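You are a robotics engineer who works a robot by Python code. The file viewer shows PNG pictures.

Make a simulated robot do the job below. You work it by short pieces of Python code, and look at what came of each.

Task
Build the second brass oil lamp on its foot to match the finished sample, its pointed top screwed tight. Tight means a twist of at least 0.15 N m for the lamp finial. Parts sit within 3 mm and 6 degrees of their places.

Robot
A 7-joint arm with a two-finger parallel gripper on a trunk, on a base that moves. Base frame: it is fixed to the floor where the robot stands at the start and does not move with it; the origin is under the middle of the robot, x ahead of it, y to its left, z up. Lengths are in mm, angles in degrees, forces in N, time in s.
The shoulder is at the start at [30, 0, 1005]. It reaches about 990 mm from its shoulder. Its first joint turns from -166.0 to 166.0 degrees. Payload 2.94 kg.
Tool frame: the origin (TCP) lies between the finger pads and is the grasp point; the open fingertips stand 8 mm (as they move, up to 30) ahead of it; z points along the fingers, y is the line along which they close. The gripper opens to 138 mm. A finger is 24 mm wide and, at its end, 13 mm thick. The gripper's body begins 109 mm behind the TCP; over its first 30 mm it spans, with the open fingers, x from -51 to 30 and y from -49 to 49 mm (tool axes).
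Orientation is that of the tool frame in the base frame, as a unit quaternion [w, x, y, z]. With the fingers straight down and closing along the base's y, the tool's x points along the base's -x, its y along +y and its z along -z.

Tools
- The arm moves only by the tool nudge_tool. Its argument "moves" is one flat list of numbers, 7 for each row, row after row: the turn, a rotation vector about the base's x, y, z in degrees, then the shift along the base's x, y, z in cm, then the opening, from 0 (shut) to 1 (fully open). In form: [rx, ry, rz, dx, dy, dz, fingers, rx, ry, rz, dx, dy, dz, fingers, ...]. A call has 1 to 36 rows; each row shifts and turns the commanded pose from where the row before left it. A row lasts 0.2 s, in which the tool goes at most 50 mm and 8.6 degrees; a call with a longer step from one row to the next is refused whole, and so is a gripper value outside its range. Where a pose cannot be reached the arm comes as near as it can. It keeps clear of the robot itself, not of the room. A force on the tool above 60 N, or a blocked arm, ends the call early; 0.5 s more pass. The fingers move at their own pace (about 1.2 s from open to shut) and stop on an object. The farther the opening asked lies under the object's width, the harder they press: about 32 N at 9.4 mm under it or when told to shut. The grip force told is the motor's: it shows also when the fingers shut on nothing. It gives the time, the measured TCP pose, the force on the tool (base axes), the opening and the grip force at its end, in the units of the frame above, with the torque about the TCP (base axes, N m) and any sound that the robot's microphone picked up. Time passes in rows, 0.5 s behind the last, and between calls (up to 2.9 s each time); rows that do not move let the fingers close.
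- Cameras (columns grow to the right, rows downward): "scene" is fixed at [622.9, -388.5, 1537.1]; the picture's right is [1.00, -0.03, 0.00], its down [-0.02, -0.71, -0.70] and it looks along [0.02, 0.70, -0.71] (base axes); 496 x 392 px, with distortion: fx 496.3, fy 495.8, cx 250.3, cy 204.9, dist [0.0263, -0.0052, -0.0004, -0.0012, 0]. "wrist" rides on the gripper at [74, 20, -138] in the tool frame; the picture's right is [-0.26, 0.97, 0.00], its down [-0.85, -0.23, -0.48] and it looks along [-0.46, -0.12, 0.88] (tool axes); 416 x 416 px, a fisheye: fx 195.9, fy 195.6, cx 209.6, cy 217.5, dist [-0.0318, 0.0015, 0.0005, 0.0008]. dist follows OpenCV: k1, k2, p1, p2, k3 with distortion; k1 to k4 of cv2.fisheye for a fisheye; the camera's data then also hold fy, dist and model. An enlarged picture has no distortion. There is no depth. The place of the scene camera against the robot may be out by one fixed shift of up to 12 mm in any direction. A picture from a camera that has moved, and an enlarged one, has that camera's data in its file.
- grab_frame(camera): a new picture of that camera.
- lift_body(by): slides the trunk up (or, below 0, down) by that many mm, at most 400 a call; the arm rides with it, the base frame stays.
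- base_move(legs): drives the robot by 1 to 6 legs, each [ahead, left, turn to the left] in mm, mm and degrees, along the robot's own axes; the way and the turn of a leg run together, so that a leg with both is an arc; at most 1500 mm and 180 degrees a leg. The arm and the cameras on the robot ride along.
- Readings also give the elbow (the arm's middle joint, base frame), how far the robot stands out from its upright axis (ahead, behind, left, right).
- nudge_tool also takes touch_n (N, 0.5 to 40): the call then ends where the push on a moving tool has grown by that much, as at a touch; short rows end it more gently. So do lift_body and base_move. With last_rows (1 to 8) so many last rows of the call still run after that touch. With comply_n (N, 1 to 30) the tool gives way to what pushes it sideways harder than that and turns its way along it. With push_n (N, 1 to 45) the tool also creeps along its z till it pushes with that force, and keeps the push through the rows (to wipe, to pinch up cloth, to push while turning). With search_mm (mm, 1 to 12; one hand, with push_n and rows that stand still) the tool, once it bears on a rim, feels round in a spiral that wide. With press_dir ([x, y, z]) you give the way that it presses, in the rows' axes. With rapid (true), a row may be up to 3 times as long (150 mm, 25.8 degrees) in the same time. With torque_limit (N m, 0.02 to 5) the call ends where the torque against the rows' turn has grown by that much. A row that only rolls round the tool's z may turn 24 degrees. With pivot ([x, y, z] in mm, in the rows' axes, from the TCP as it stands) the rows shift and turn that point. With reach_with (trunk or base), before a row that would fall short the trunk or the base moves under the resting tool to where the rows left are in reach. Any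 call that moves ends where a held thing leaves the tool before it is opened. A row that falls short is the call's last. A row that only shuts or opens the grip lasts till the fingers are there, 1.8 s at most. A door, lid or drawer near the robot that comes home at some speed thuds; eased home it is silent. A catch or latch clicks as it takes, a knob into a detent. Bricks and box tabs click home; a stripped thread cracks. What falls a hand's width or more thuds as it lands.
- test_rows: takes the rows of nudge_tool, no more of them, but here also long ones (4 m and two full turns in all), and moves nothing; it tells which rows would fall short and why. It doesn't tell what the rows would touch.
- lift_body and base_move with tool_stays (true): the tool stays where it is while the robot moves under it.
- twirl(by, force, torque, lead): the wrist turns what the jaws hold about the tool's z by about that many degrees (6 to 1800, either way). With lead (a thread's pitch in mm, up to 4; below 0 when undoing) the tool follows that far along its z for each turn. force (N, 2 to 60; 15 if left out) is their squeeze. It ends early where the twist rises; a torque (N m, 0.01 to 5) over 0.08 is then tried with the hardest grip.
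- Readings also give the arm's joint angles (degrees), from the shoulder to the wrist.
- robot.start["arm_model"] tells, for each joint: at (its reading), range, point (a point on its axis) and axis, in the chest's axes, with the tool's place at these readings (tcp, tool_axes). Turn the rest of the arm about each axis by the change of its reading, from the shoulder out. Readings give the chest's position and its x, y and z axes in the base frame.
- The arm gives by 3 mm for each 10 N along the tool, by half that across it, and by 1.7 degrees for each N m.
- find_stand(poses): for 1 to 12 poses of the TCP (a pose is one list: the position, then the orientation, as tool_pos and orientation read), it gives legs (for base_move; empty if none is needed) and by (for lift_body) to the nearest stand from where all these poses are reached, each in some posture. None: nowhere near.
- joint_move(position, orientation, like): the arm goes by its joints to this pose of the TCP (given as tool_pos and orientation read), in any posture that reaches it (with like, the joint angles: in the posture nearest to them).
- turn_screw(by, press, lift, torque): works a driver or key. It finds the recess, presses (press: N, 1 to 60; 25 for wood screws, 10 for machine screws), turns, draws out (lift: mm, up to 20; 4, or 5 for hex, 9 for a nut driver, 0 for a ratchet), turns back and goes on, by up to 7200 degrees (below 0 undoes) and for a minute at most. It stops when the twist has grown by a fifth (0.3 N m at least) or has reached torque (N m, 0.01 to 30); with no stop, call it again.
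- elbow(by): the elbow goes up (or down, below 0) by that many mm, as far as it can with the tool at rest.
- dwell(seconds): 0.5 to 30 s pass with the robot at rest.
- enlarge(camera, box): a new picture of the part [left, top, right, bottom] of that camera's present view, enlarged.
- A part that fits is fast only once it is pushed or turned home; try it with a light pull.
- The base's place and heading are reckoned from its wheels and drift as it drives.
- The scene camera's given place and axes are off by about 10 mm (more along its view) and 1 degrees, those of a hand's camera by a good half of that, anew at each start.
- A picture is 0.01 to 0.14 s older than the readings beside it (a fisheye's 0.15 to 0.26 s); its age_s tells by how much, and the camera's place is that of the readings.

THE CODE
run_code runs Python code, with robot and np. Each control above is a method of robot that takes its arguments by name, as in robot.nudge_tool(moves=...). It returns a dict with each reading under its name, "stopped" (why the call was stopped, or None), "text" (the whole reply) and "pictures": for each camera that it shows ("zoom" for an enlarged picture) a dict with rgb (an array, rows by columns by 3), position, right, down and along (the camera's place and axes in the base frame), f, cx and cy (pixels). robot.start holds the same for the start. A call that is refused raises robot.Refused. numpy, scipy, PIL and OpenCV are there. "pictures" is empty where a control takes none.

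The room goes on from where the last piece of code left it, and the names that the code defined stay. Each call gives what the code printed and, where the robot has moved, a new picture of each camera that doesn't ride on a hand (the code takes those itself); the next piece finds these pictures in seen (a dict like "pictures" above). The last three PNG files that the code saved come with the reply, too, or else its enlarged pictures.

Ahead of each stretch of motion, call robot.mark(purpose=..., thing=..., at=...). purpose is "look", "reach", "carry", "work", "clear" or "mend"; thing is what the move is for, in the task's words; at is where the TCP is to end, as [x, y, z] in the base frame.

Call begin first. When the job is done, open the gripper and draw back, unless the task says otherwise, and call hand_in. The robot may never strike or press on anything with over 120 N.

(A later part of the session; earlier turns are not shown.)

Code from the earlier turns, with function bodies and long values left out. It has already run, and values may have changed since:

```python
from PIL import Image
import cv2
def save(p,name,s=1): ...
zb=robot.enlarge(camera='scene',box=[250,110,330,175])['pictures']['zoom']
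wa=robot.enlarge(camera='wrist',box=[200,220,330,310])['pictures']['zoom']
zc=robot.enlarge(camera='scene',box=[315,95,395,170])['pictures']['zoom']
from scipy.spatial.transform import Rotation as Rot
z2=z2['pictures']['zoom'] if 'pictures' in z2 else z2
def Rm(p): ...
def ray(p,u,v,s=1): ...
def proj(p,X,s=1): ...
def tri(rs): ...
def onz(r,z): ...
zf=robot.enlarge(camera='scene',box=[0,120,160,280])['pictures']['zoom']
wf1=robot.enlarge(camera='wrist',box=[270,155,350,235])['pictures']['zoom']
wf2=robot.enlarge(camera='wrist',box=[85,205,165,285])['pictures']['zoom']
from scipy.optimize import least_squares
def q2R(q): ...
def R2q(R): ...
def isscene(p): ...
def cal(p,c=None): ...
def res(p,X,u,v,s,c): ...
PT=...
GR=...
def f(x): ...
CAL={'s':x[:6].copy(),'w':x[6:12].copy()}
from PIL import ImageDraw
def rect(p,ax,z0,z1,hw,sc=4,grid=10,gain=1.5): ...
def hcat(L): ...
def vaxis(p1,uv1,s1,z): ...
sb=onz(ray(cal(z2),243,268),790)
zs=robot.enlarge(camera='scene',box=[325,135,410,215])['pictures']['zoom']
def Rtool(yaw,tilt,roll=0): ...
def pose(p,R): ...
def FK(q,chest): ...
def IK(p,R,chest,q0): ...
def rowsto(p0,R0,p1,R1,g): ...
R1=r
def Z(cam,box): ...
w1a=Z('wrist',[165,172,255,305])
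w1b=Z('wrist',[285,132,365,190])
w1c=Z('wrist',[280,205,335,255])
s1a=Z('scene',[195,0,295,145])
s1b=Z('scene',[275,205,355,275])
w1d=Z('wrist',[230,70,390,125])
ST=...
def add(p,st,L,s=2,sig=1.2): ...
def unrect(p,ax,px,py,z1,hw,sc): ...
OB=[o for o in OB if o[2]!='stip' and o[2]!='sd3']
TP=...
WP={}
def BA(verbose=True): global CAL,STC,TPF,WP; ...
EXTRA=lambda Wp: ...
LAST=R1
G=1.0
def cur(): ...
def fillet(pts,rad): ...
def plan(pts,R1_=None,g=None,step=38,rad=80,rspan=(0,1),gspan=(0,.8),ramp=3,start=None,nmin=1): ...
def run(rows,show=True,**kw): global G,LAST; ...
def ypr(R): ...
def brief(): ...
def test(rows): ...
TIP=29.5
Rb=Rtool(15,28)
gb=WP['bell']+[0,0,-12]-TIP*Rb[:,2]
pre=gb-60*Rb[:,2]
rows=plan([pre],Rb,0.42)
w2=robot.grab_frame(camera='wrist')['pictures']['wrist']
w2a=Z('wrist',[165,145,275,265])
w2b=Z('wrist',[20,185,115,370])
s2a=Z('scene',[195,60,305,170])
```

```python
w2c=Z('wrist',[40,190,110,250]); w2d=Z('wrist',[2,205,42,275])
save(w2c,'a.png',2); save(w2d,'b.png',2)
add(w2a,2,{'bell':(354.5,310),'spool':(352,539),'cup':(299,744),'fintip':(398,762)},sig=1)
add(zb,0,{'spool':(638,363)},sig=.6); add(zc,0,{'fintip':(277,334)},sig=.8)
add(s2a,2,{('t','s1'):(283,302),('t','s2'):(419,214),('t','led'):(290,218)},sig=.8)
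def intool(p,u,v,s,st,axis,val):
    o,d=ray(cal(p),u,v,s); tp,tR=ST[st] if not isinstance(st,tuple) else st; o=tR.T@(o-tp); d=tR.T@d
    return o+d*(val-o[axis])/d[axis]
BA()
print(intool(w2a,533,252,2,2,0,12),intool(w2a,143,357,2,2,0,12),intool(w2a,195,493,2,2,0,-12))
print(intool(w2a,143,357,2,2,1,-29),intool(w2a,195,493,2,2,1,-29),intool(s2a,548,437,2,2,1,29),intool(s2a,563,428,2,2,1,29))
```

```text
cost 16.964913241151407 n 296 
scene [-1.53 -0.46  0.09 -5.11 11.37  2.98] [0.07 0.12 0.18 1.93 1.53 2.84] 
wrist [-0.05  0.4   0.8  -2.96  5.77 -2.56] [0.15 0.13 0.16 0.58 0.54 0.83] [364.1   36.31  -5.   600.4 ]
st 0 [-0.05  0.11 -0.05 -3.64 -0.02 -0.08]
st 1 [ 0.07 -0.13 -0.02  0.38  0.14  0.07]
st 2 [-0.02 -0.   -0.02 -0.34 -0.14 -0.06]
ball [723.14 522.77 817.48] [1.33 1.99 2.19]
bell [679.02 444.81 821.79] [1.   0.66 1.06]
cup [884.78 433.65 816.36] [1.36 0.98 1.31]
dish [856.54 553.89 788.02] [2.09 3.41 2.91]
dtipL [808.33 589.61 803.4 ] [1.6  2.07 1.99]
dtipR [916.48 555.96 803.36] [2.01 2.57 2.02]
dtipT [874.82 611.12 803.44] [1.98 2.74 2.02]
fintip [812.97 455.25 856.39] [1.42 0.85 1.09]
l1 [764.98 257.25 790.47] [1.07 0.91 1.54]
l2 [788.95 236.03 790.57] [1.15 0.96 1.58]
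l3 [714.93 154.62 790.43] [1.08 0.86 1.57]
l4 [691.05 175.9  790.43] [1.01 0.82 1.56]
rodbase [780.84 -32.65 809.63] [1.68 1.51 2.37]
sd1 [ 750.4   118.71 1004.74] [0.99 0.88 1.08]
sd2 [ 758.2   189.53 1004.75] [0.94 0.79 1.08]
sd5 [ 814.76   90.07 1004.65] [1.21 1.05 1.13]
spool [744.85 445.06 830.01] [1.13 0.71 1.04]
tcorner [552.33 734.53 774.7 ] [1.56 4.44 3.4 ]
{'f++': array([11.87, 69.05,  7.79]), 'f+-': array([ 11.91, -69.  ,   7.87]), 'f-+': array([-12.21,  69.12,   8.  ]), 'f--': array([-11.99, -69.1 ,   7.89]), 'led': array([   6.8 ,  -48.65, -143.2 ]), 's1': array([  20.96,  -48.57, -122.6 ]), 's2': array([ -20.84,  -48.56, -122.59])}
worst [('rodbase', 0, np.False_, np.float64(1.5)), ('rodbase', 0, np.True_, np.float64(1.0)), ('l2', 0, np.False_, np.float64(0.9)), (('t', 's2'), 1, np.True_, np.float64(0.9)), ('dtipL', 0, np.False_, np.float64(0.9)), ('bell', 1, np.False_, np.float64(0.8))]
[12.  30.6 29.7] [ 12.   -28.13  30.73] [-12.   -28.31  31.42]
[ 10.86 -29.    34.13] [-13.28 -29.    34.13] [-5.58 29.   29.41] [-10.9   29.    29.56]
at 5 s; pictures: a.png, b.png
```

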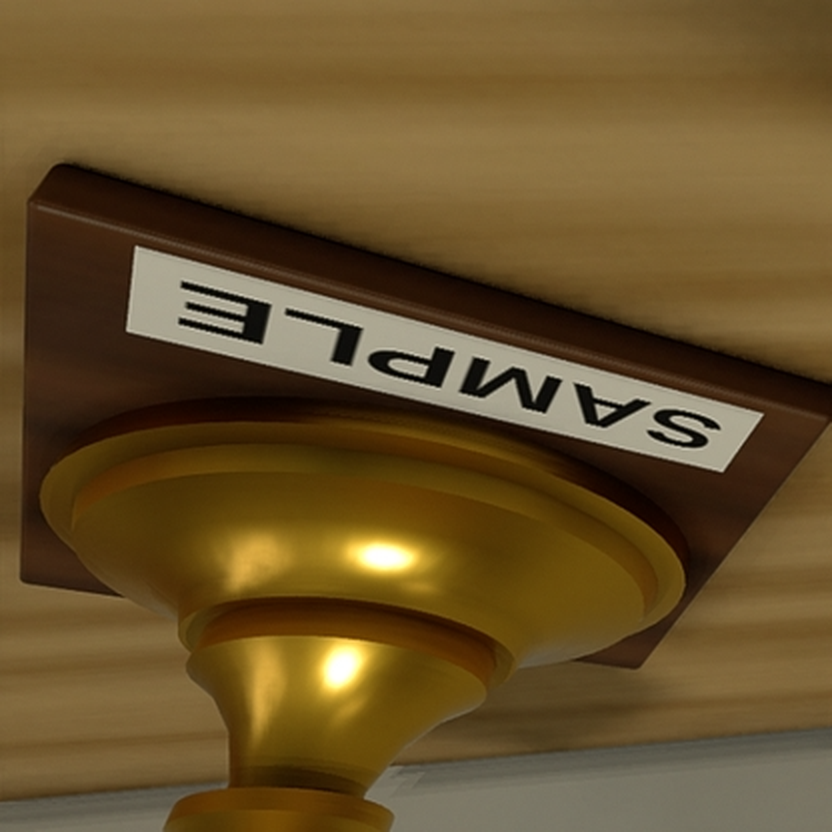

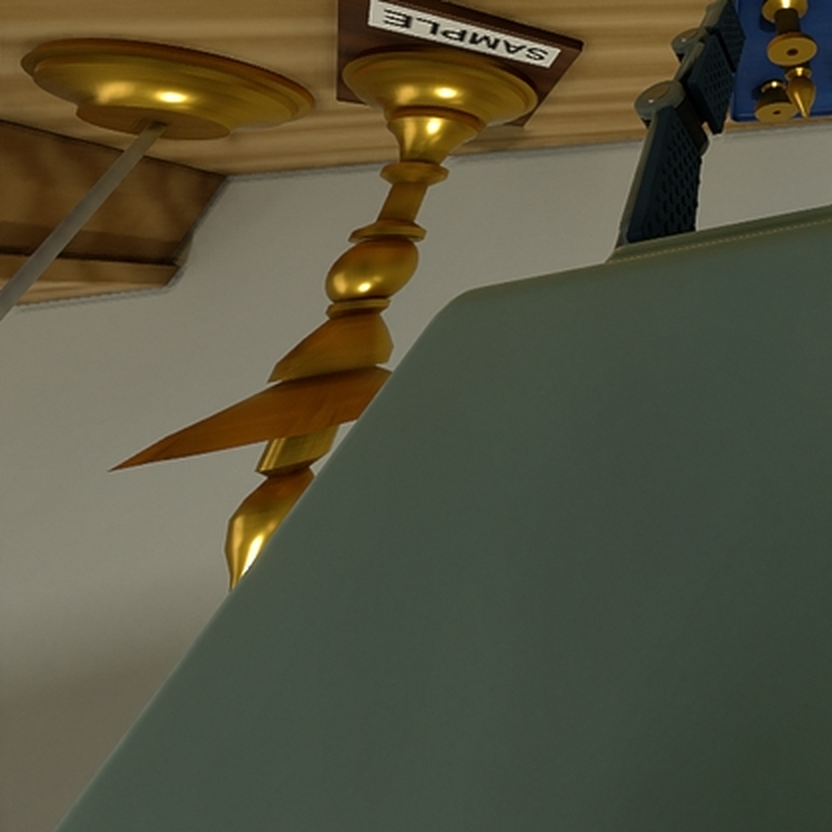

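```python
add(w2c,2,{'l1':(765,413),'l2':(724,472),'l3':(126,332),'l4':(135,246)},sig=1)
add(w2d,2,{'rodbase':(159,121)},sig=2.5)
BA(False); print(CAL,{k:WP[k] for k in ('bell','rodbase','spool')})
gb=WP['bell']+[0,0,-13]-29*Rb[:,2]
rows=plan([gb],Rb,0.33,step=18,ramp=2)
rows+=[[0,0,0,0,0,0,0.33]]
print(gb,len(rows))
run(rows)
print(cur()[0]-gb)
```

```text
{'s': array([-1.52, -0.45,  0.09, -5.18, 11.91,  1.47]), 'w': array([-0.06,  0.39,  0.81, -2.94,  5.76, -2.94])} {'bell': array([679.09, 444.81, 821.69]), 'rodbase': array([780.92, -33.39, 809.19]), 'spool': array([745.17, 445.04, 829.85])}
[665.94 441.28 834.3 ] 7
clock: 7.3 | tool_pos: [666.2, 441.1, 834.4] | orientation: [0.237, -0.13, 0.962, 0.032] | ft_force: [-0.2, -0.6, 0.8] | torque: [0.02, 0.0, -0.01] | width: 46.1 | finger_force: 0.0 | joint angles: [-31.3, 18.6, -1.7, 124.8, -33.2, 11.5, 45.9] | joints allow a turn about the tool's z of: [220.0, -250.0] | chest position: [181.5, 215.2, 1004.5] | yaw,tilt,roll [15.39 27.68 -0.  ]
[ 0.26 -0.18  0.1 ]
at 7 s; pictures: scene
```

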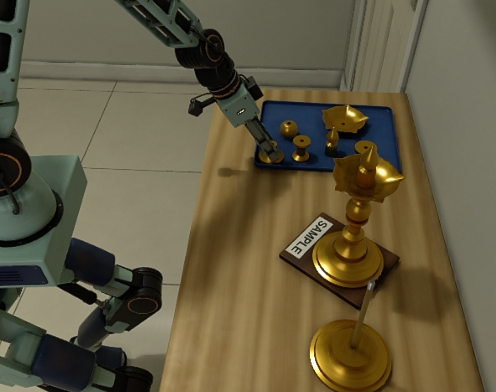

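```python
wpre=Z('wrist',[170,150,270,250])
run([[0,0,0,0,0,0,0.0]])
ST[3]=cur()
w3a=Z('wrist',[170,150,270,250]); s3a=Z('scene',[225,90,310,175])
save(wpre,'a.png',2);save(w3a,'b.png',2);save(s3a,'c.png',2)
```

```text
clock: 8.1 | tool_pos: [667.3, 440.5, 835.6] | orientation: [0.239, -0.129, 0.962, 0.032] | ft_force: [-1.7, -1.0, 4.5] | mean force: [-0.35, -0.36, 1.96] | torque: [-0.05, 0.01, 0.02] | width: 32.7 | finger_force: 32.6 | joint angles: [-31.3, 18.4, -1.6, 124.8, -33.2, 11.6, 45.8] | joints allow a turn about the tool's z of: [220.0, -250.0] | chest position: [181.0, 215.0, 1004.6] | yaw,tilt,roll [15.27 27.9  -0.01]
at 8 s; pictures: scene, a.png, b.png, c.png
```

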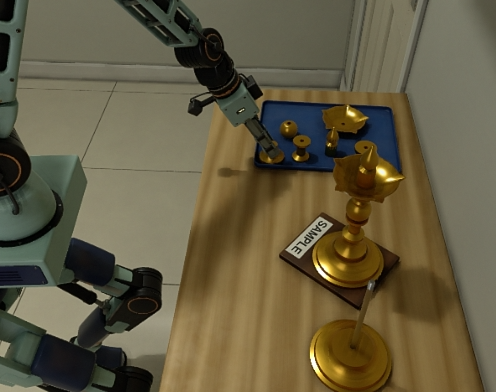

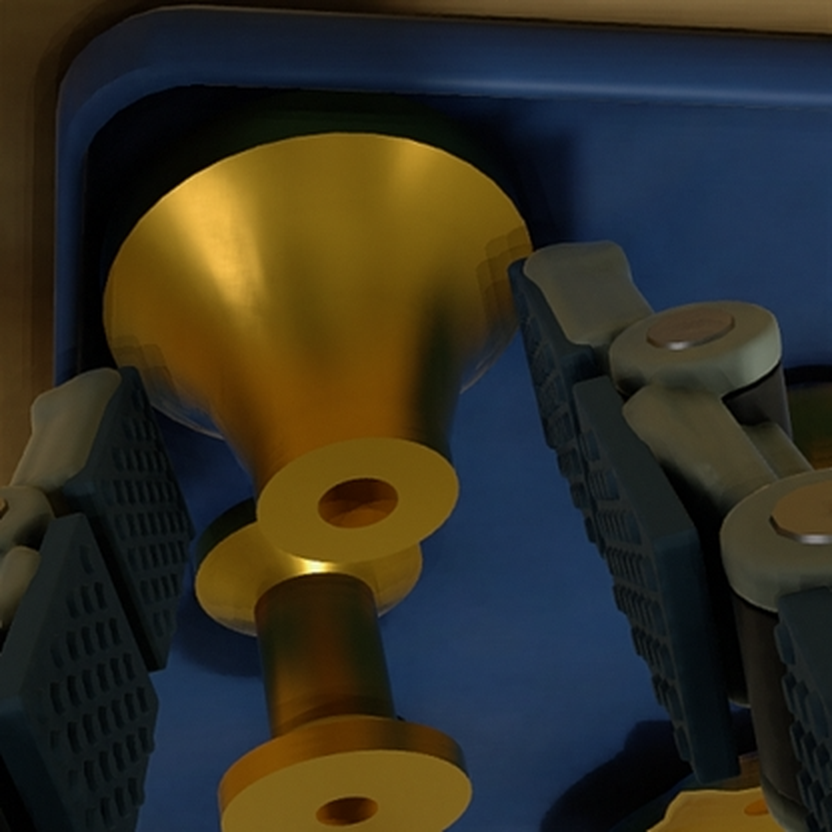

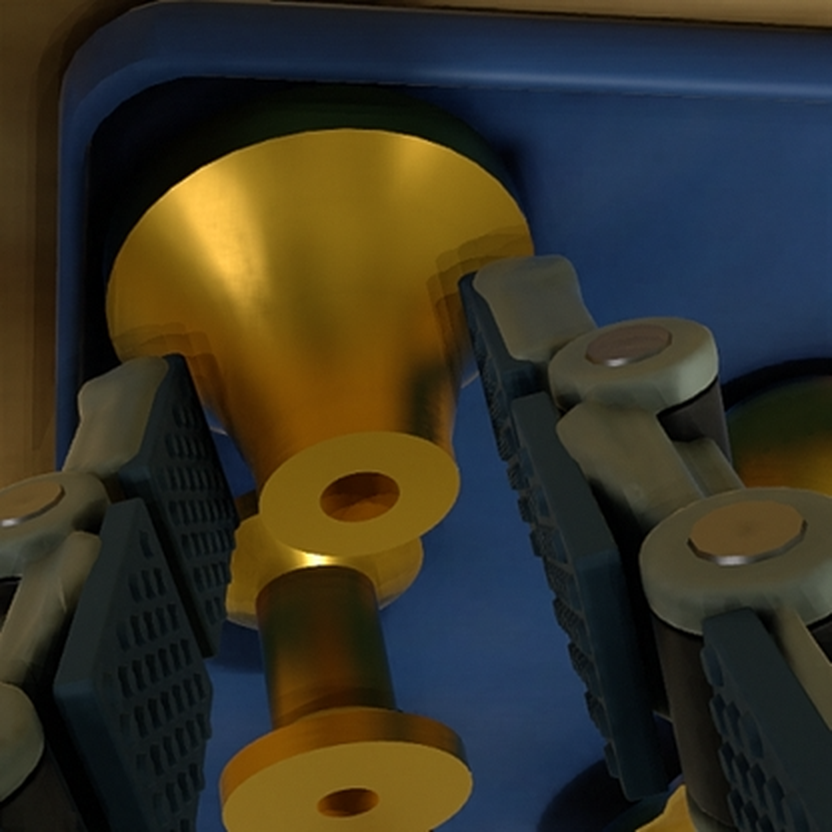

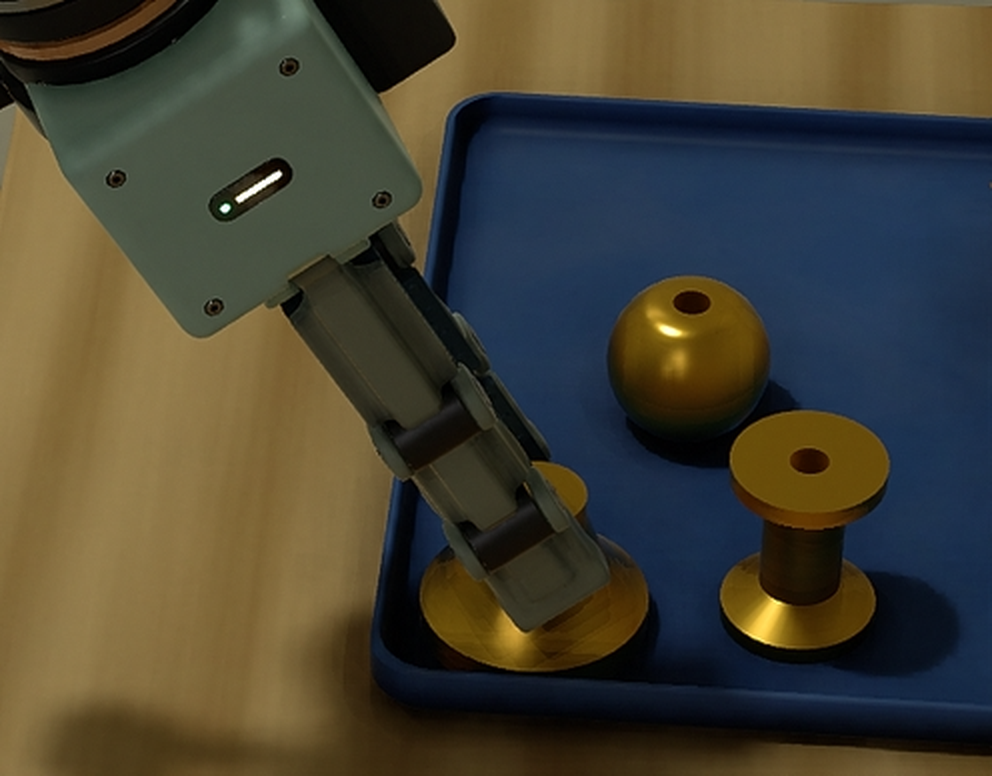

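```python
add(w3a,3,{'bell':(360,497),'spool':(348,802)},sig=1)
add(s3a,3,{('t','s1'):(213,307),('t','s2'):(381,200),('t','led'):(225,208)},sig=.6)
BA(False); print(CAL,{k:WP[k] for k in ('bell','rodbase','spool')})
tp,tR=ST[3]; bell_t=tR.T@(WP['bell']-tp); bell_ax=tR.T@np.array([0,0,1.]); print(bell_t,bell_ax)
robot.mark(purpose='carry',thing='bell-shaped stem piece onto the rod',at=[769,-28,864])
rows=plan([tp+[0,0,35]],step=12,ramp=2)
run(rows)
w4a=Z('wrist',[170,150,270,250]); s4a=Z('scene',[225,80,310,165])
save(w4a,'b.png',2);save(s4a,'c.png',2)
```

```text
{'s': array([-1.52, -0.37,  0.09, -5.82, 11.7 ,  0.77]), 'w': array([-0.14,  0.39,  0.83, -2.95,  5.57, -3.  ])} {'bell': array([679.77, 444.96, 822.06]), 'rodbase': array([781.48, -33.56, 809.24]), 'spool': array([746.05, 445.23, 830.01])}
[-5.33  1.02 18.15] [-0.47 -0.   -0.88]
clock: 9.4 | tool_pos: [666.4, 441.2, 855.4] | orientation: [0.237, -0.129, 0.962, 0.032] | ft_force: [-0.9, 0.7, -0.8] | torque: [0.03, 0.01, 0.01] | width: 0.1 | finger_force: 25.9 | joint angles: [-27.8, 15.9, 2.4, 124.0, -29.8, 15.2, 42.0] | joints allow a turn about the tool's z of: [220.0, -250.0] | chest position: [181.3, 215.1, 1004.5] | stopped in row 5: the held thing left the tool; the commanded pose is now the measured one | yaw,tilt,roll [15.28 27.68  0.02]
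at 9 s; pictures: scene, b.png, c.png
```

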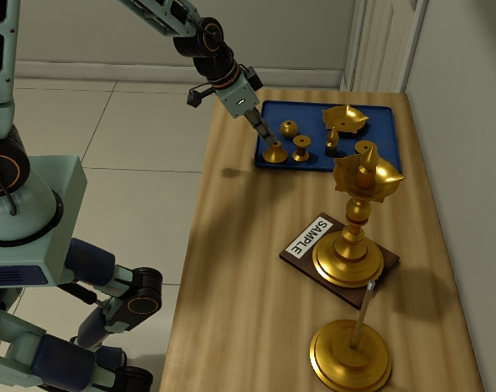

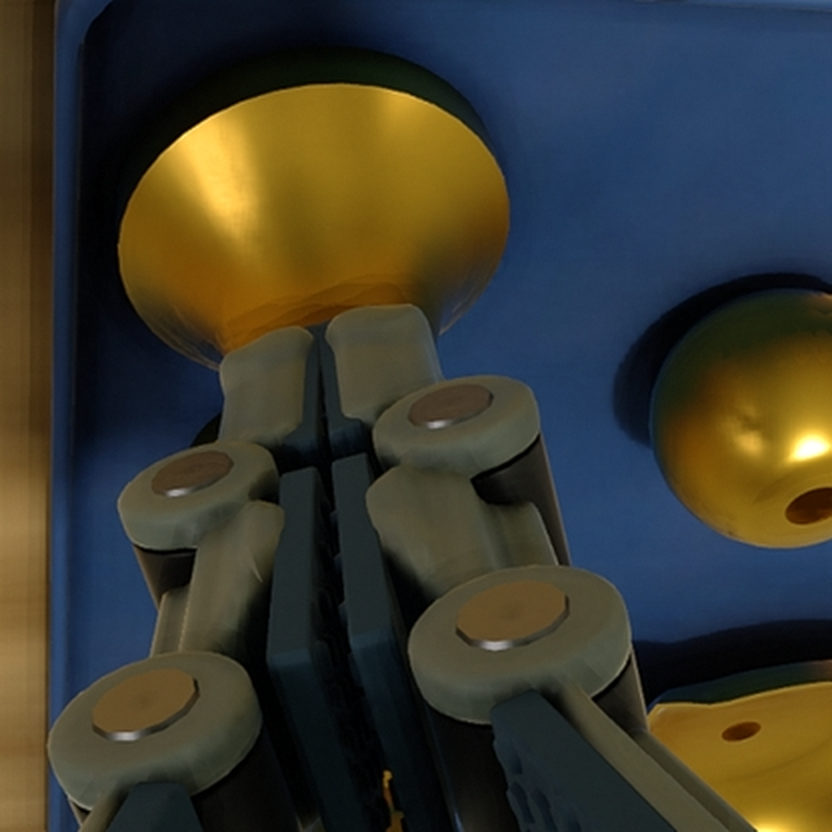

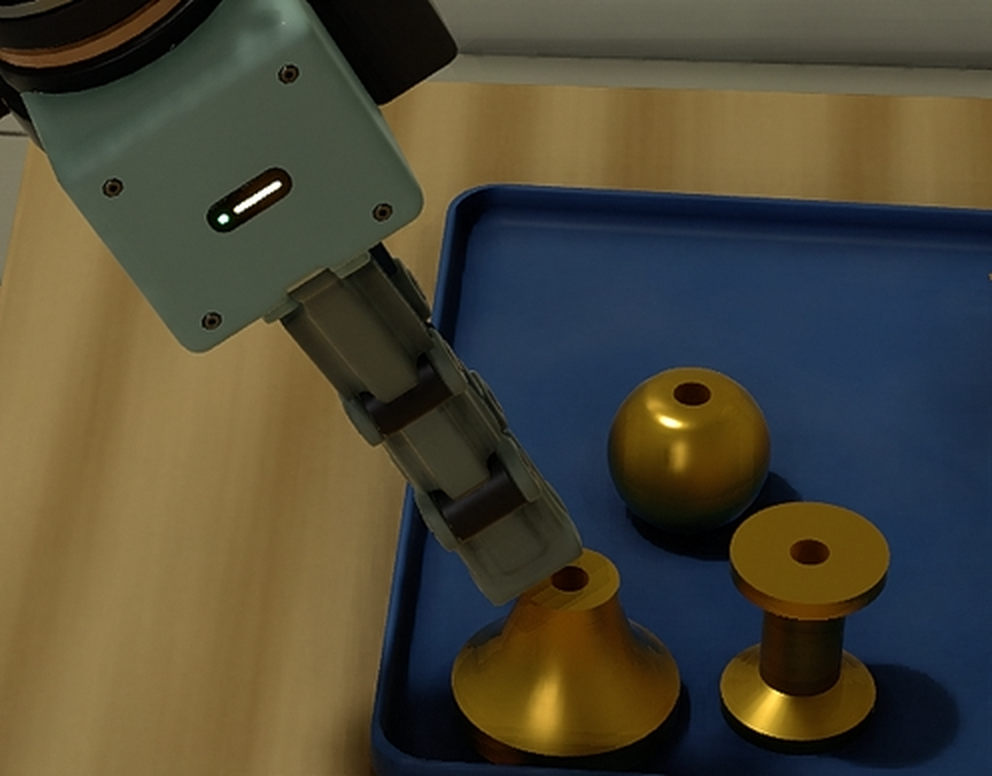

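```python
ST[4]=cur()
sb=np.array([0,0,0.]); 
o,d=ray(cal(zc),679,528,2); 
sb=onz(ray(cal(z2),243,268),791.5); print(sb)
I1=rect(w2c,sb,810,875,35,12,5)
b2=onz(ray(cal(s4a),569,578,2),822); print('bell now',b2)
I1.save('a.png')
s4b=Z('scene',[248,128,300,174]); 
# top-down map of the tray at rim height
def topmap(p,x0,x1,y0,y1,z,sc=5,grid=10,gain=1.5):
    X,Y=np.meshgrid(x0+np.arange(int((x1-x0)*sc))/sc,y1-np.arange(int((y1-y0)*sc))/sc)
    uv=proj(cal(p),np.c_[X.ravel(),Y.ravel(),np.full(X.size,z)]).reshape(X.shape+(2,)).astype(np.float32)
    im=cv2.remap(np.asarray(p['rgb']).astype(np.uint8),uv[...,0],uv[...,1],cv2.INTER_CUBIC); im=(255*(im/255.)**(1/gain)).astype(np.uint8)
    I=Image.fromarray(im); D=ImageDraw.Draw(I,'RGBA')
    for x in range(int(np.ceil(x0/grid)*grid),int(x1),grid): D.line([(x-x0)*sc,0,(x-x0)*sc,I.height],fill=(255,255,255,60)); D.text(((x-x0)*sc+2,2),str(x))
    for y in range(int(np.ceil(y0/grid)*grid),int(y1),grid): D.line([0,(y1-y)*sc,I.width,(y1-y)*sc],fill=(255,255,255,60)); D.text((2,(y1-y)*sc-10),str(y))
    return I
hcat([topmap(s4a,630,770,395,560,789,4),topmap(w1b,630,770,395,560,789,4)]).save('b.png')
rect(s4b,b2,755,835,35,12,5).save('c.png')
```

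```text
[804.81 149.14 791.5 ]
bell now [688.63 446.78 822.  ]
at 9 s; pictures: a.png, b.png, c.png
```

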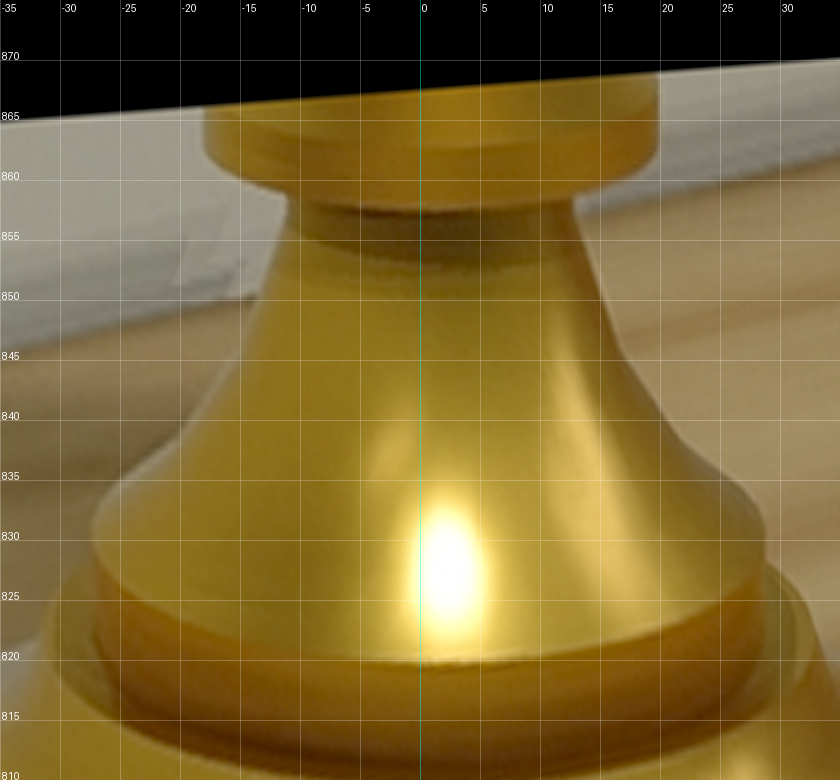

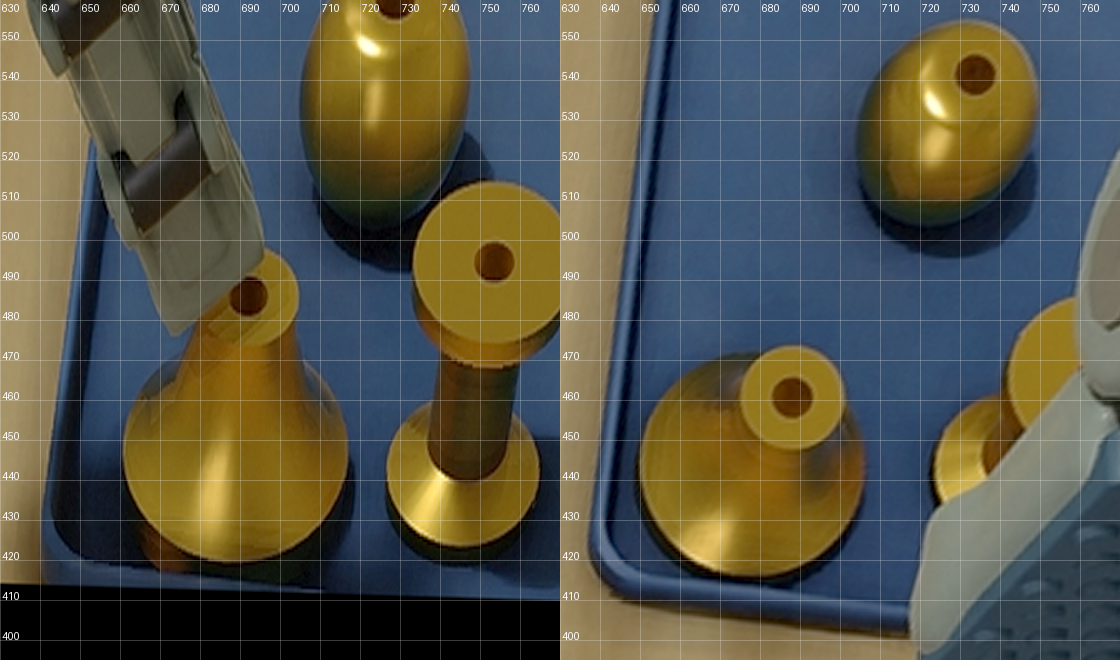

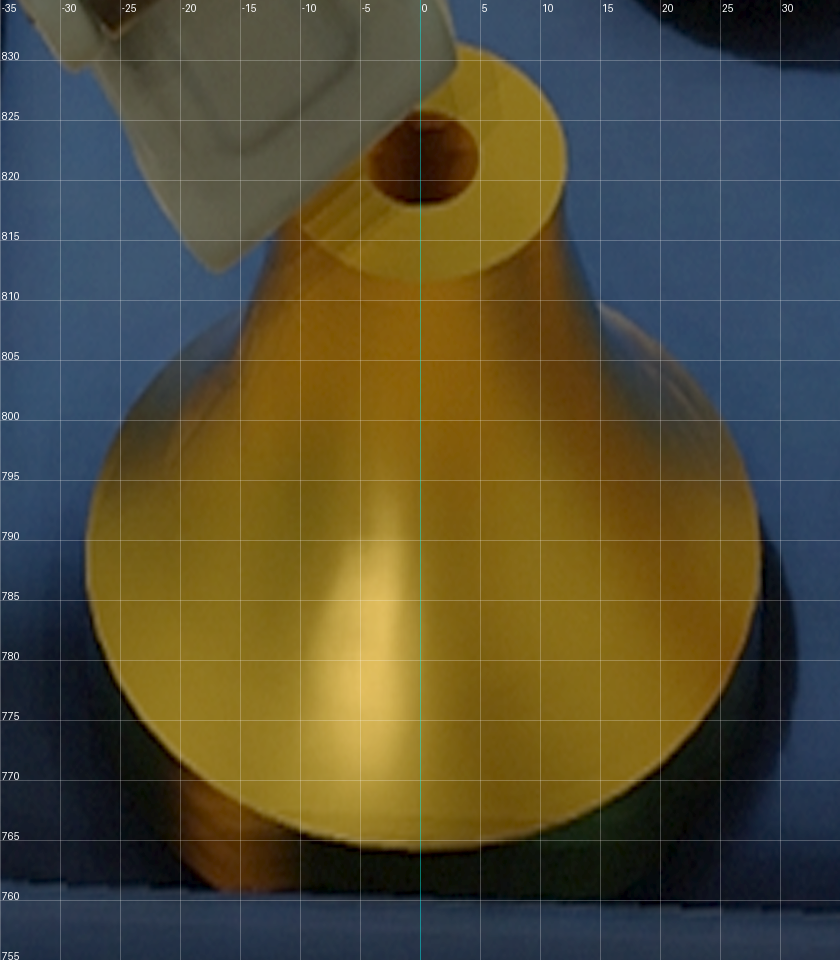

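```python
def tcp_for_corner(K,R,tip=30): return np.array(K,float)-12*R[:,0]-tip*R[:,2]
ey=Rb[:,1]
K0=np.array([b2[0],b2[1],793.5])
pA=tcp_for_corner(K0+[0,0,31],Rb); pB=tcp_for_corner(K0,Rb); pC=tcp_for_corner(K0+ey*28,Rb)
robot.mark(purpose='mend',thing='bell-shaped stem piece: slide it off the tray wall to grip its rim',at=[float(v) for v in pC])
p0,R0=cur()
rows=plan([pA+[0,0,2]],Rb,0.48,step=6,ramp=1,gspan=(0,.01),nmin=4)
G=0.48
rows+=plan([pB,pC],Rb,0.48,step=9,rad=6,ramp=1,start=(pA+[0,0,2],Rb))
print(len(rows),p0,pA,pB,pC)
run(rows)
ST[5]=cur()
w5a=Z('wrist',[150,130,290,270]); s5a=Z('scene',[235,105,315,175])
save(w5a,'b.png',2);save(s5a,'c.png',2)
```

```text
13 [666.4 441.2 855.4] [685.26 445.87 856.62] [685.26 445.87 825.62] [678.01 472.92 825.62]
clock: 12.4 | tool_pos: [677.8, 471.3, 825.8] | orientation: [0.24, -0.126, 0.962, 0.028] | ft_force: [-0.1, -1.9, 1.4] | torque: [-0.1, 0.0, 0.01] | width: 66.7 | finger_force: 0.5 | joint angles: [-37.1, 22.6, -4.6, 120.2, -33.4, 12.9, 49.5] | joints allow a turn about the tool's z of: [220.0, -250.0] | chest position: [181.3, 215.2, 1004.5] | yaw,tilt,roll [14.83 27.97 -0.38]
at 12 s; pictures: scene, b.png, c.png
```

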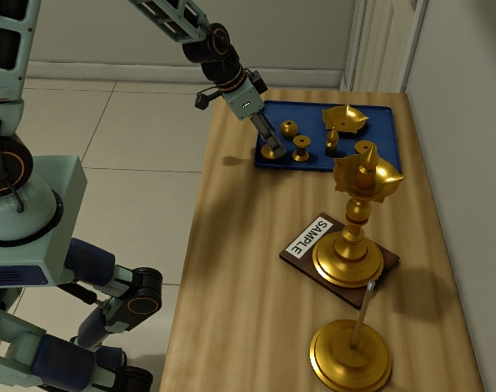

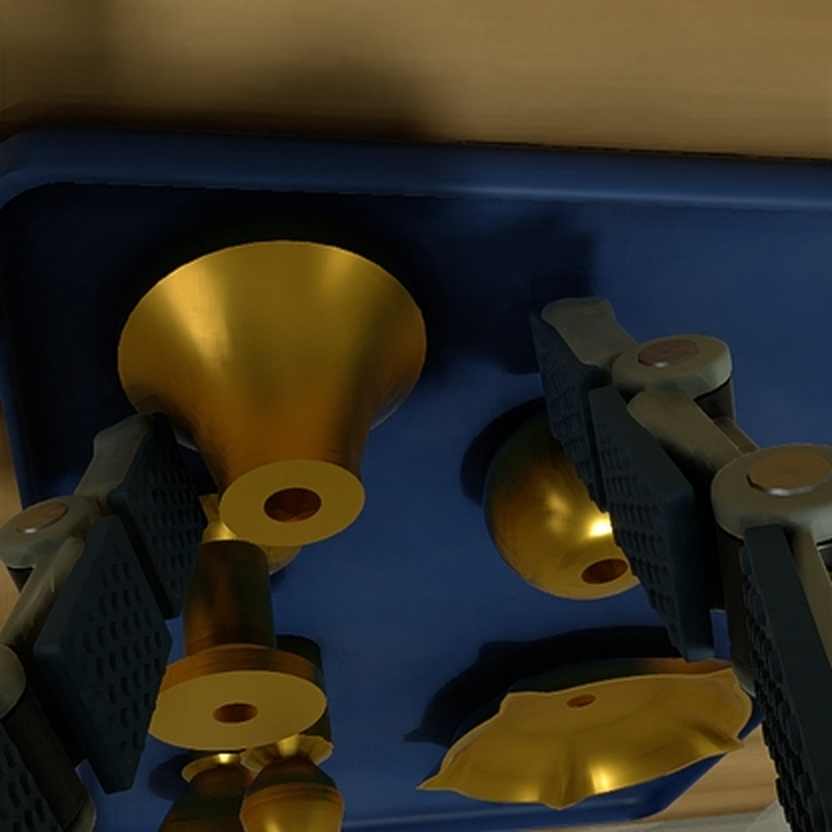

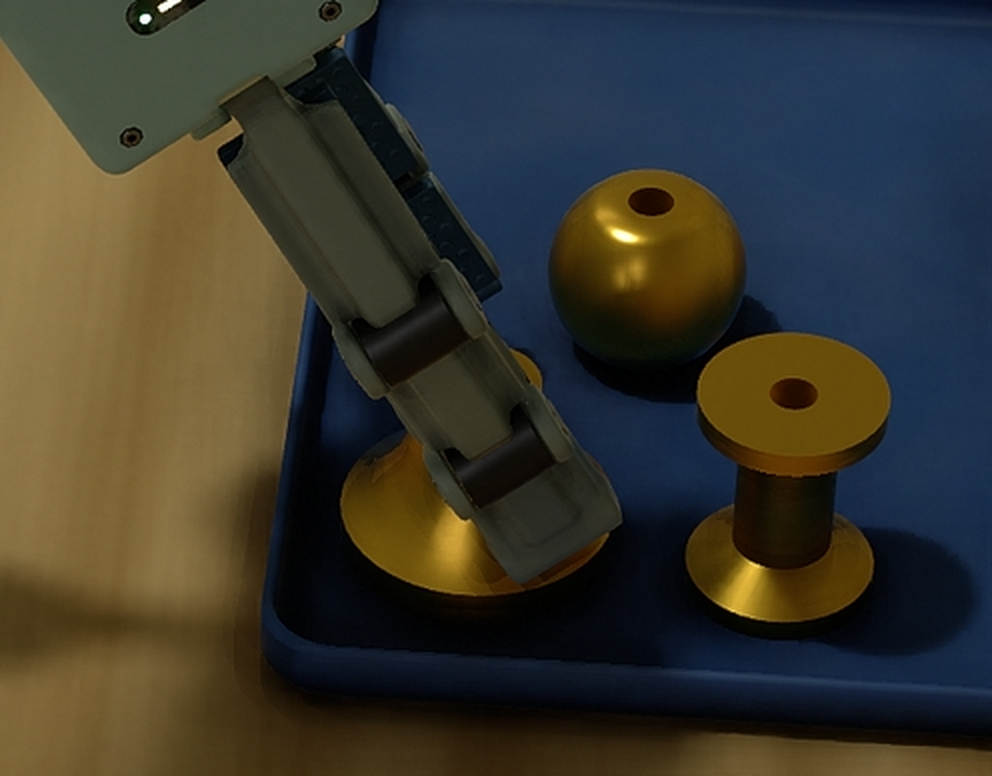

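```python
add(w5a,5,{'spool':(235,713),'ball':(604,571),'dish':(581,701),'dtipX':(417,790)},sig=1)
add(zc,0,{'dtipX':(505,398)},sig=.8)
add(s5a,5,{('t','s1'):(131,137),('t','s2'):(330,10),('t','led'):(146,19)},sig=.6)
add(s4a,4,{('t','s1'):(211,320),('t','s2'):(382,212),('t','led'):(223,219)},sig=.6)
BA(False); print(CAL,{k:WP[k] for k in ('bell','rodbase','spool','ball','dish','cup')})
b3=onz(ray(cal(w5a),292,505,2),WP['bell'][2]); print(b3)
def circ(p,c,r,D,s=2,ax=(0,0,1),col=(255,0,0,255)):
    ax=np.array(ax,float); a=np.cross(ax,[0,1,0]); a/=np.linalg.norm(a); b=np.cross(ax,a)
    t=np.linspace(0,2*np.pi,49)[:,None]; uv=proj(cal(p),np.array(c)+r*(np.cos(t)*a+np.sin(t)*b),s)
    for u,v in uv: D.ellipse([u-1,v-1,u+1,v+1],fill=col)
def pic(p,s=2,gain=1.4):
    im=(255*(np.asarray(p['rgb'])/255.)**(1/gain)).astype(np.uint8); I=Image.fromarray(im); I=I.resize((I.width*s,I.height*s),Image.LANCZOS); return I,ImageDraw.Draw(I,'RGBA')
BELL=[(0,4.75),(0,12),(-34,28),(-42,28)]
def overlay(p,top,prof,ax=(0,0,1)):
    I,D=pic(p)
    for dz,r in prof: circ(p,np.array(top)+dz*np.array(ax),r,D,ax=ax)
    return I
overlay(w5a,b3,BELL).save('a.png'); overlay(s5a,b3,BELL).save('b.png')
topmap(w5a,630,730,395,520,790,6).save('c.png')
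```

```text
{'s': array([-1.5 , -0.39,  0.06, -5.41, 12.25, -0.59]), 'w': array([-0.1 ,  0.42,  0.81, -3.04,  5.7 , -3.15])} {'bell': array([679.82, 445.37, 821.53]), 'rodbase': array([782.08, -33.84, 808.54]), 'spool': array([746.57, 445.86, 829.06]), 'ball': array([724.67, 524.81, 816.25]), 'dish': array([859.33, 557.24, 786.41]), 'cup': array([886.74, 434.39, 815.91])}
[682.46 460.87 821.53]
at 12 s; pictures: a.png, b.png, c.png
```

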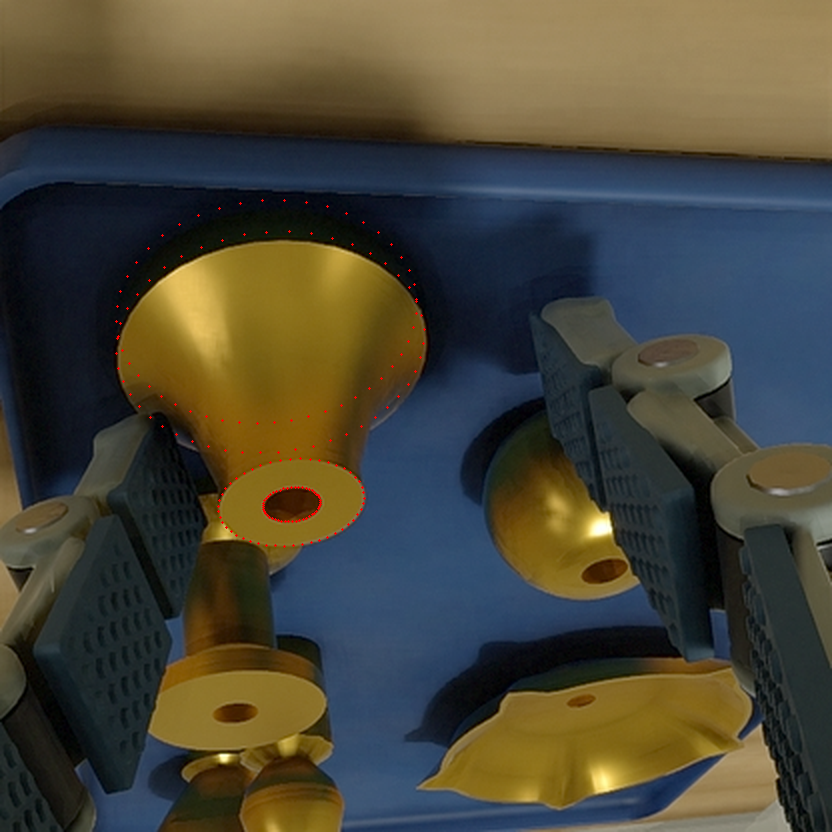

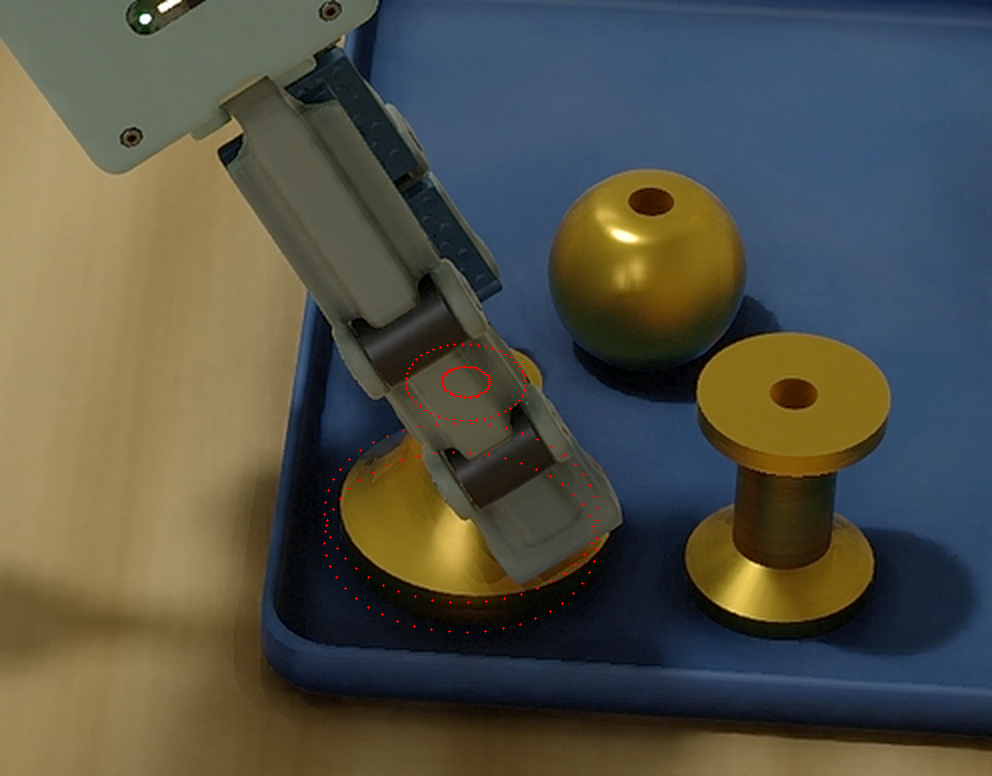

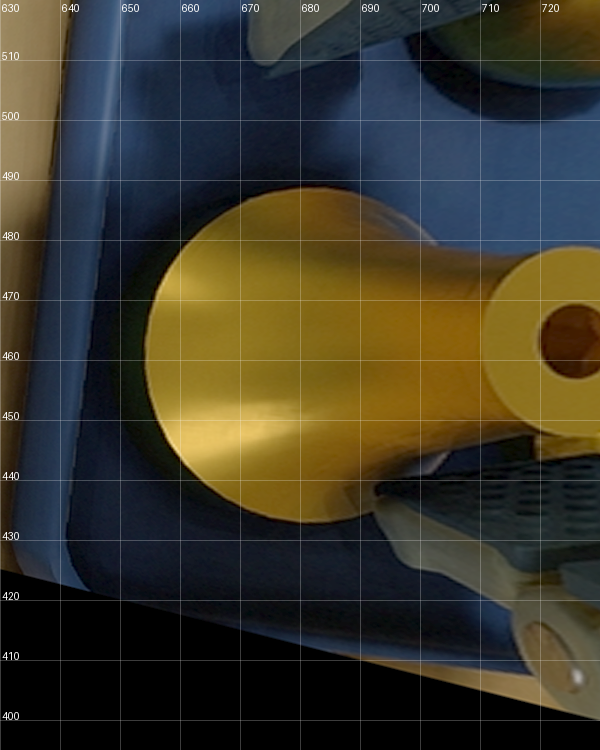

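```python
rr=robot.enlarge(camera='wrist',box=[150,130,290,270]); print(rr['text'])
w5b=rr['pictures']['zoom']; s5b=Z('scene',[235,105,315,175])
print({k:v for k,v in w5a.items() if k!='rgb'});print({k:v for k,v in w5b.items() if k!='rgb'})
def flow(a,b,u,v,h=25):
    A=cv2.cvtColor(np.asarray(a['rgb']).astype(np.uint8),cv2.COLOR_RGB2GRAY);B=cv2.cvtColor(np.asarray(b['rgb']).astype(np.uint8),cv2.COLOR_RGB2GRAY)
    p,_,_=cv2.calcOpticalFlowPyrLK(A,B,np.float32([[[u/2,v/2]]]),None,winSize=(h,h)); return p[0,0]*2-[u,v]
print([flow(w5a,w5b,*uv) for uv in [(292,505),(235,713),(604,571),(581,701)]], [flow(s5a,s5b,*uv) for uv in [(131,137),(350,510),(793,393)]])
print(tri([ray(cal(w5b),604,571,2),ray(cal(s5b),651,201,2)]),tri([ray(cal(w5b),235,713,2),ray(cal(s5b),793,393,2)]))
print(proj(cal(s5b),WP['spool'],2),proj(cal(s5b),WP['ball'],2))
BA()
```

```text
2.60 times; it has an f, cx and cy of its own
{'position': array([546.2, 457.6, 913.7]), 'right': array([-0.03,  0.99,  0.12]), 'down': array([ 0.57, -0.08,  0.82]), 'along': array([ 0.82,  0.09, -0.56]), 'f': 508.4, 'cx': 173.6, 'cy': 264.9, 'age_s': 0.157}
{'position': array([546.2, 457.6, 913.7]), 'right': array([-0.03,  0.99,  0.12]), 'down': array([ 0.57, -0.08,  0.82]), 'along': array([ 0.82,  0.09, -0.56]), 'f': 508.4, 'cx': 173.6, 'cy': 264.9, 'age_s': 0.157}
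[array([0.05, 0.  ]), array([-0.18,  0.01]), array([-0.17,  0.01]), array([-0.04,  0.17])] [array([-0.02, -0.01]), array([ 0.02, -0.01]), array([-0.04, -0.  ])]
(array([724.89, 525.98, 815.34]), [0.2, 0.2]) (array([746.23, 446.94, 828.22]), [0.3, 0.3])
[[794.97 394.74]] [[650.35 202.05]]
cost 31.66371144006454 n 377 
scene [-1.5  -0.39  0.06 -5.41 12.25 -0.59] [0.07 0.1  0.17 1.87 1.42 2.1 ] 
wrist [-0.1   0.42  0.81 -3.04  5.7  -3.15] [0.14 0.11 0.14 0.54 0.51 0.72] [365.38  36.3   -5.01 600.59]
st 0 [-0.03  0.06 -0.08 -4.31 -0.88 -0.29]
st 1 [ 0.07 -0.18 -0.02  0.69  0.23  0.18]
st 2 [ 0.01  0.03  0.02 -0.02  0.19 -0.07]
st 3 [-0.03  0.03 -0.   -0.82  0.27 -0.59]
st 4 [ 0.01 -0.02 -0.01 -0.23 -0.09 -0.13]
st 5 [-0.03 -0.   -0.04  0.35 -0.75  0.81]
ball [724.67 524.81 816.25] [0.98 0.74 0.89]
bell [679.82 445.37 821.53] [0.8  0.53 0.84]
cup [886.74 434.39 815.91] [1.05 0.83 1.09]
dish [859.33 557.24 786.41] [1.45 1.   1.13]
dtipL [810.15 591.54 802.53] [1.31 1.8  1.71]
dtipR [919.07 557.93 802.5 ] [1.65 2.35 1.74]
dtipT [877.2  613.36 802.57] [1.63 2.48 1.75]
dtipX [878.14 499.84 803.39] [1.38 0.88 1.09]
fintip [814.7  455.96 856.07] [1.18 0.73 0.94]
l1 [766.77 257.95 789.08] [0.86 0.68 0.99]
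l2 [790.82 236.52 789.18] [0.91 0.73 1.04]
l3 [716.32 154.56 789.14] [0.97 0.74 1.04]
l4 [692.41 176.02 789.09] [0.91 0.71 1.  ]
rodbase [782.08 -33.84 808.54] [1.47 1.22 1.67]
sd1 [ 751.62  118.43 1004.45] [0.91 0.8  0.94]
sd2 [ 759.48  189.58 1004.47] [0.84 0.73 0.96]
sd5 [ 816.34   89.64 1004.37] [1.06 0.94 0.99]
spool [746.57 445.86 829.06] [0.88 0.55 0.8 ]
tcorner [553.03 736.59 773.85] [1.25 4.32 3.32]
{'f++': array([11.87, 69.19,  7.71]), 'f+-': array([ 11.93, -69.08,   7.79]), 'f-+': array([-12.26,  69.26,   7.91]), 'f--': array([-11.99, -69.17,   7.79]), 'led': array([   6.74,  -48.97, -143.94]), 's1': array([  21.08,  -48.75, -123.21]), 's2': array([ -20.94,  -48.74, -123.2 ])}
worst [('rodbase', 0, np.False_, np.float64(1.8)), ('spool', 5, np.False_, np.float64(1.4)), ('rodbase', 2, np.False_, np.float64(1.2)), ('dtipX', 0, np.True_, np.float64(1.0)), (('t', 'f-+'), 0, np.True_, np.float64(0.9)), ('dtipL', 0, np.False_, np.float64(0.9))]
at 12 s; pictures: 066_zoom.png, 067_zoom.png
```

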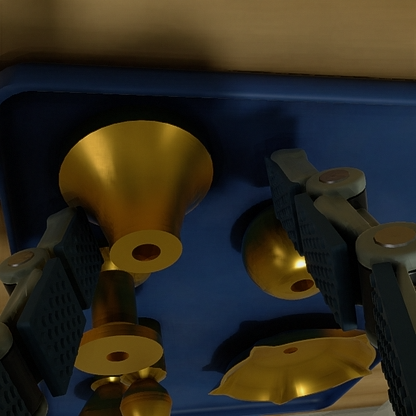

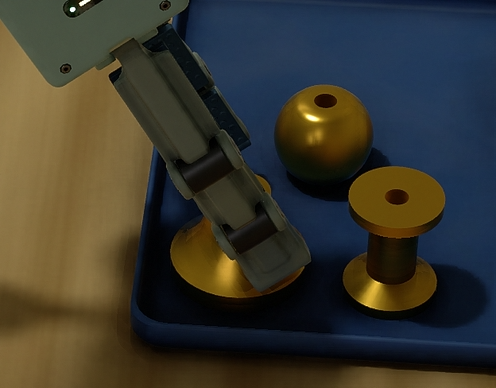

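```python
def edgepts(p,c,r,ax,rng=(0,360),win=3,n=40):
    g=np.asarray(p['rgb']).astype(np.float32); g=cv2.GaussianBlur(g,(0,0),.7)
    ax=np.array(ax,float); a=np.cross([0,1,0],ax); a/=np.linalg.norm(a); b=np.cross(ax,a)
    t=np.radians(np.linspace(*rng,n))[:,None]; e=np.cos(t)*a+np.sin(t)*b; e2=np.cos(t+.01)*a+np.sin(t+.01)*b
    q=cal(p); uv=proj(q,c+r*e); tg=proj(q,c+r*e2)-uv; nr=np.c_[-tg[:,1],tg[:,0]]; nr/=np.linalg.norm(nr,axis=1)[:,None]
    s=np.arange(-win-1,win+1.01,.25); out=[]
    for u,nn in zip(uv,nr):
        P=(u+s[:,None]*nn).astype(np.float32)
        if P.min()<1 or P[:,0].max()>g.shape[1]-2 or P[:,1].max()>g.shape[0]-2: continue
        v=cv2.remap(g,P[None,:,0],P[None,:,1],cv2.INTER_CUBIC)[0]; d=np.linalg.norm(v[4:]-v[:-4],axis=1); i=int(np.argmax(d))
        if d[i]>5 and 1<i<len(d)-2: out.append(u+s[i+2]*nn)
    return out
def fitpart(top,specs,prof,tilt=True,free=(),ax0=(0,0,1),wins=(7,4,2,2),zprior=None,pr=True):
    # specs: (pic, circle index, angle range); prof: list of [dz,r]; free: list of (circle idx, 0|1)
    prof=np.array(prof,float); x=np.r_[top,np.degrees(ax0[0]),np.degrees(ax0[1]),[prof[i,j] for i,j in free]]
    def un(x):
        P=prof.copy()
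        for k,(i,j) in enumerate(free): P[i,j]=x[5+k]
        ax=np.array([np.radians(x[3]),np.radians(x[4]),1]); return x[:3],ax/np.linalg.norm(ax),P
    for w in wins:
        c,ax,P=un(x); E=[]
        for p,i,rng in specs:
            q=cal(p); pts=edgepts(p,c+P[i,0]*ax,P[i,1],ax,rng,w)
            if pts: E.append((q['position'],np.array([ray(q,*u)[1] for u in pts]),i))
        def f(x):
            c,ax,P=un(x); r=[]
            for o,D,i in E:
                cc=c+P[i,0]*ax; X=o+D*(((cc-o)@ax)/(D@ax))[:,None]; r.append((np.linalg.norm(X-cc,axis=1)-P[i,1])/.15)
            r.append(x[3:5]/(20 if tilt else .001))
            if zprior is not None: r.append([(x[2]-zprior)/.01])
            return np.concatenate(r)
        s=least_squares(f,x,loss='cauchy'); x=s.x
    c,ax,P=un(x)
    if pr: print('top',c,'tilt',x[3:5],'free',x[5:],'med',round(np.median(np.abs(s.fun))*.15,3),'n',len(s.fun))
    return c,ax,P
BELL=[[0,4.75],[0,12],[-33,28],[-41,28]]
c,ax,P=fitpart(WP['bell'],[(zb,0,(0,360)),(zb,1,(0,360)),(zb,2,(150,390)),(w2a,0,(0,360)),(w2a,1,(0,360)),(w2a,2,(70,290)),(w1b,1,(0,360)),(w1b,2,(120,360))],BELL,free=[(0,1),(1,1),(2,0),(2,1)])
c5,ax5,_=fitpart([684.5,461,820],[(w5a,0,(0,360)),(w5a,1,(0,360)),(w5a,2,(70,270)),(s5a,2,(140,275)),(s5a,1,(-10,40))],P,wins=(9,6,4,2,2))
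overlay(w5a,c5,P,ax5).save('a.png'); overlay(s5a,c5,P,ax5).save('b.png'); BELL=P
```

```text
top [680.14 445.4  821.45] tilt [-0.15  0.15] free [  4.75  12.05 -32.13  28.19] med 0.129 n 266
top [685.83 461.1  819.07] tilt [-0.97 -0.27] free [] med 0.113 n 135
at 12 s; pictures: a.png, b.png
```

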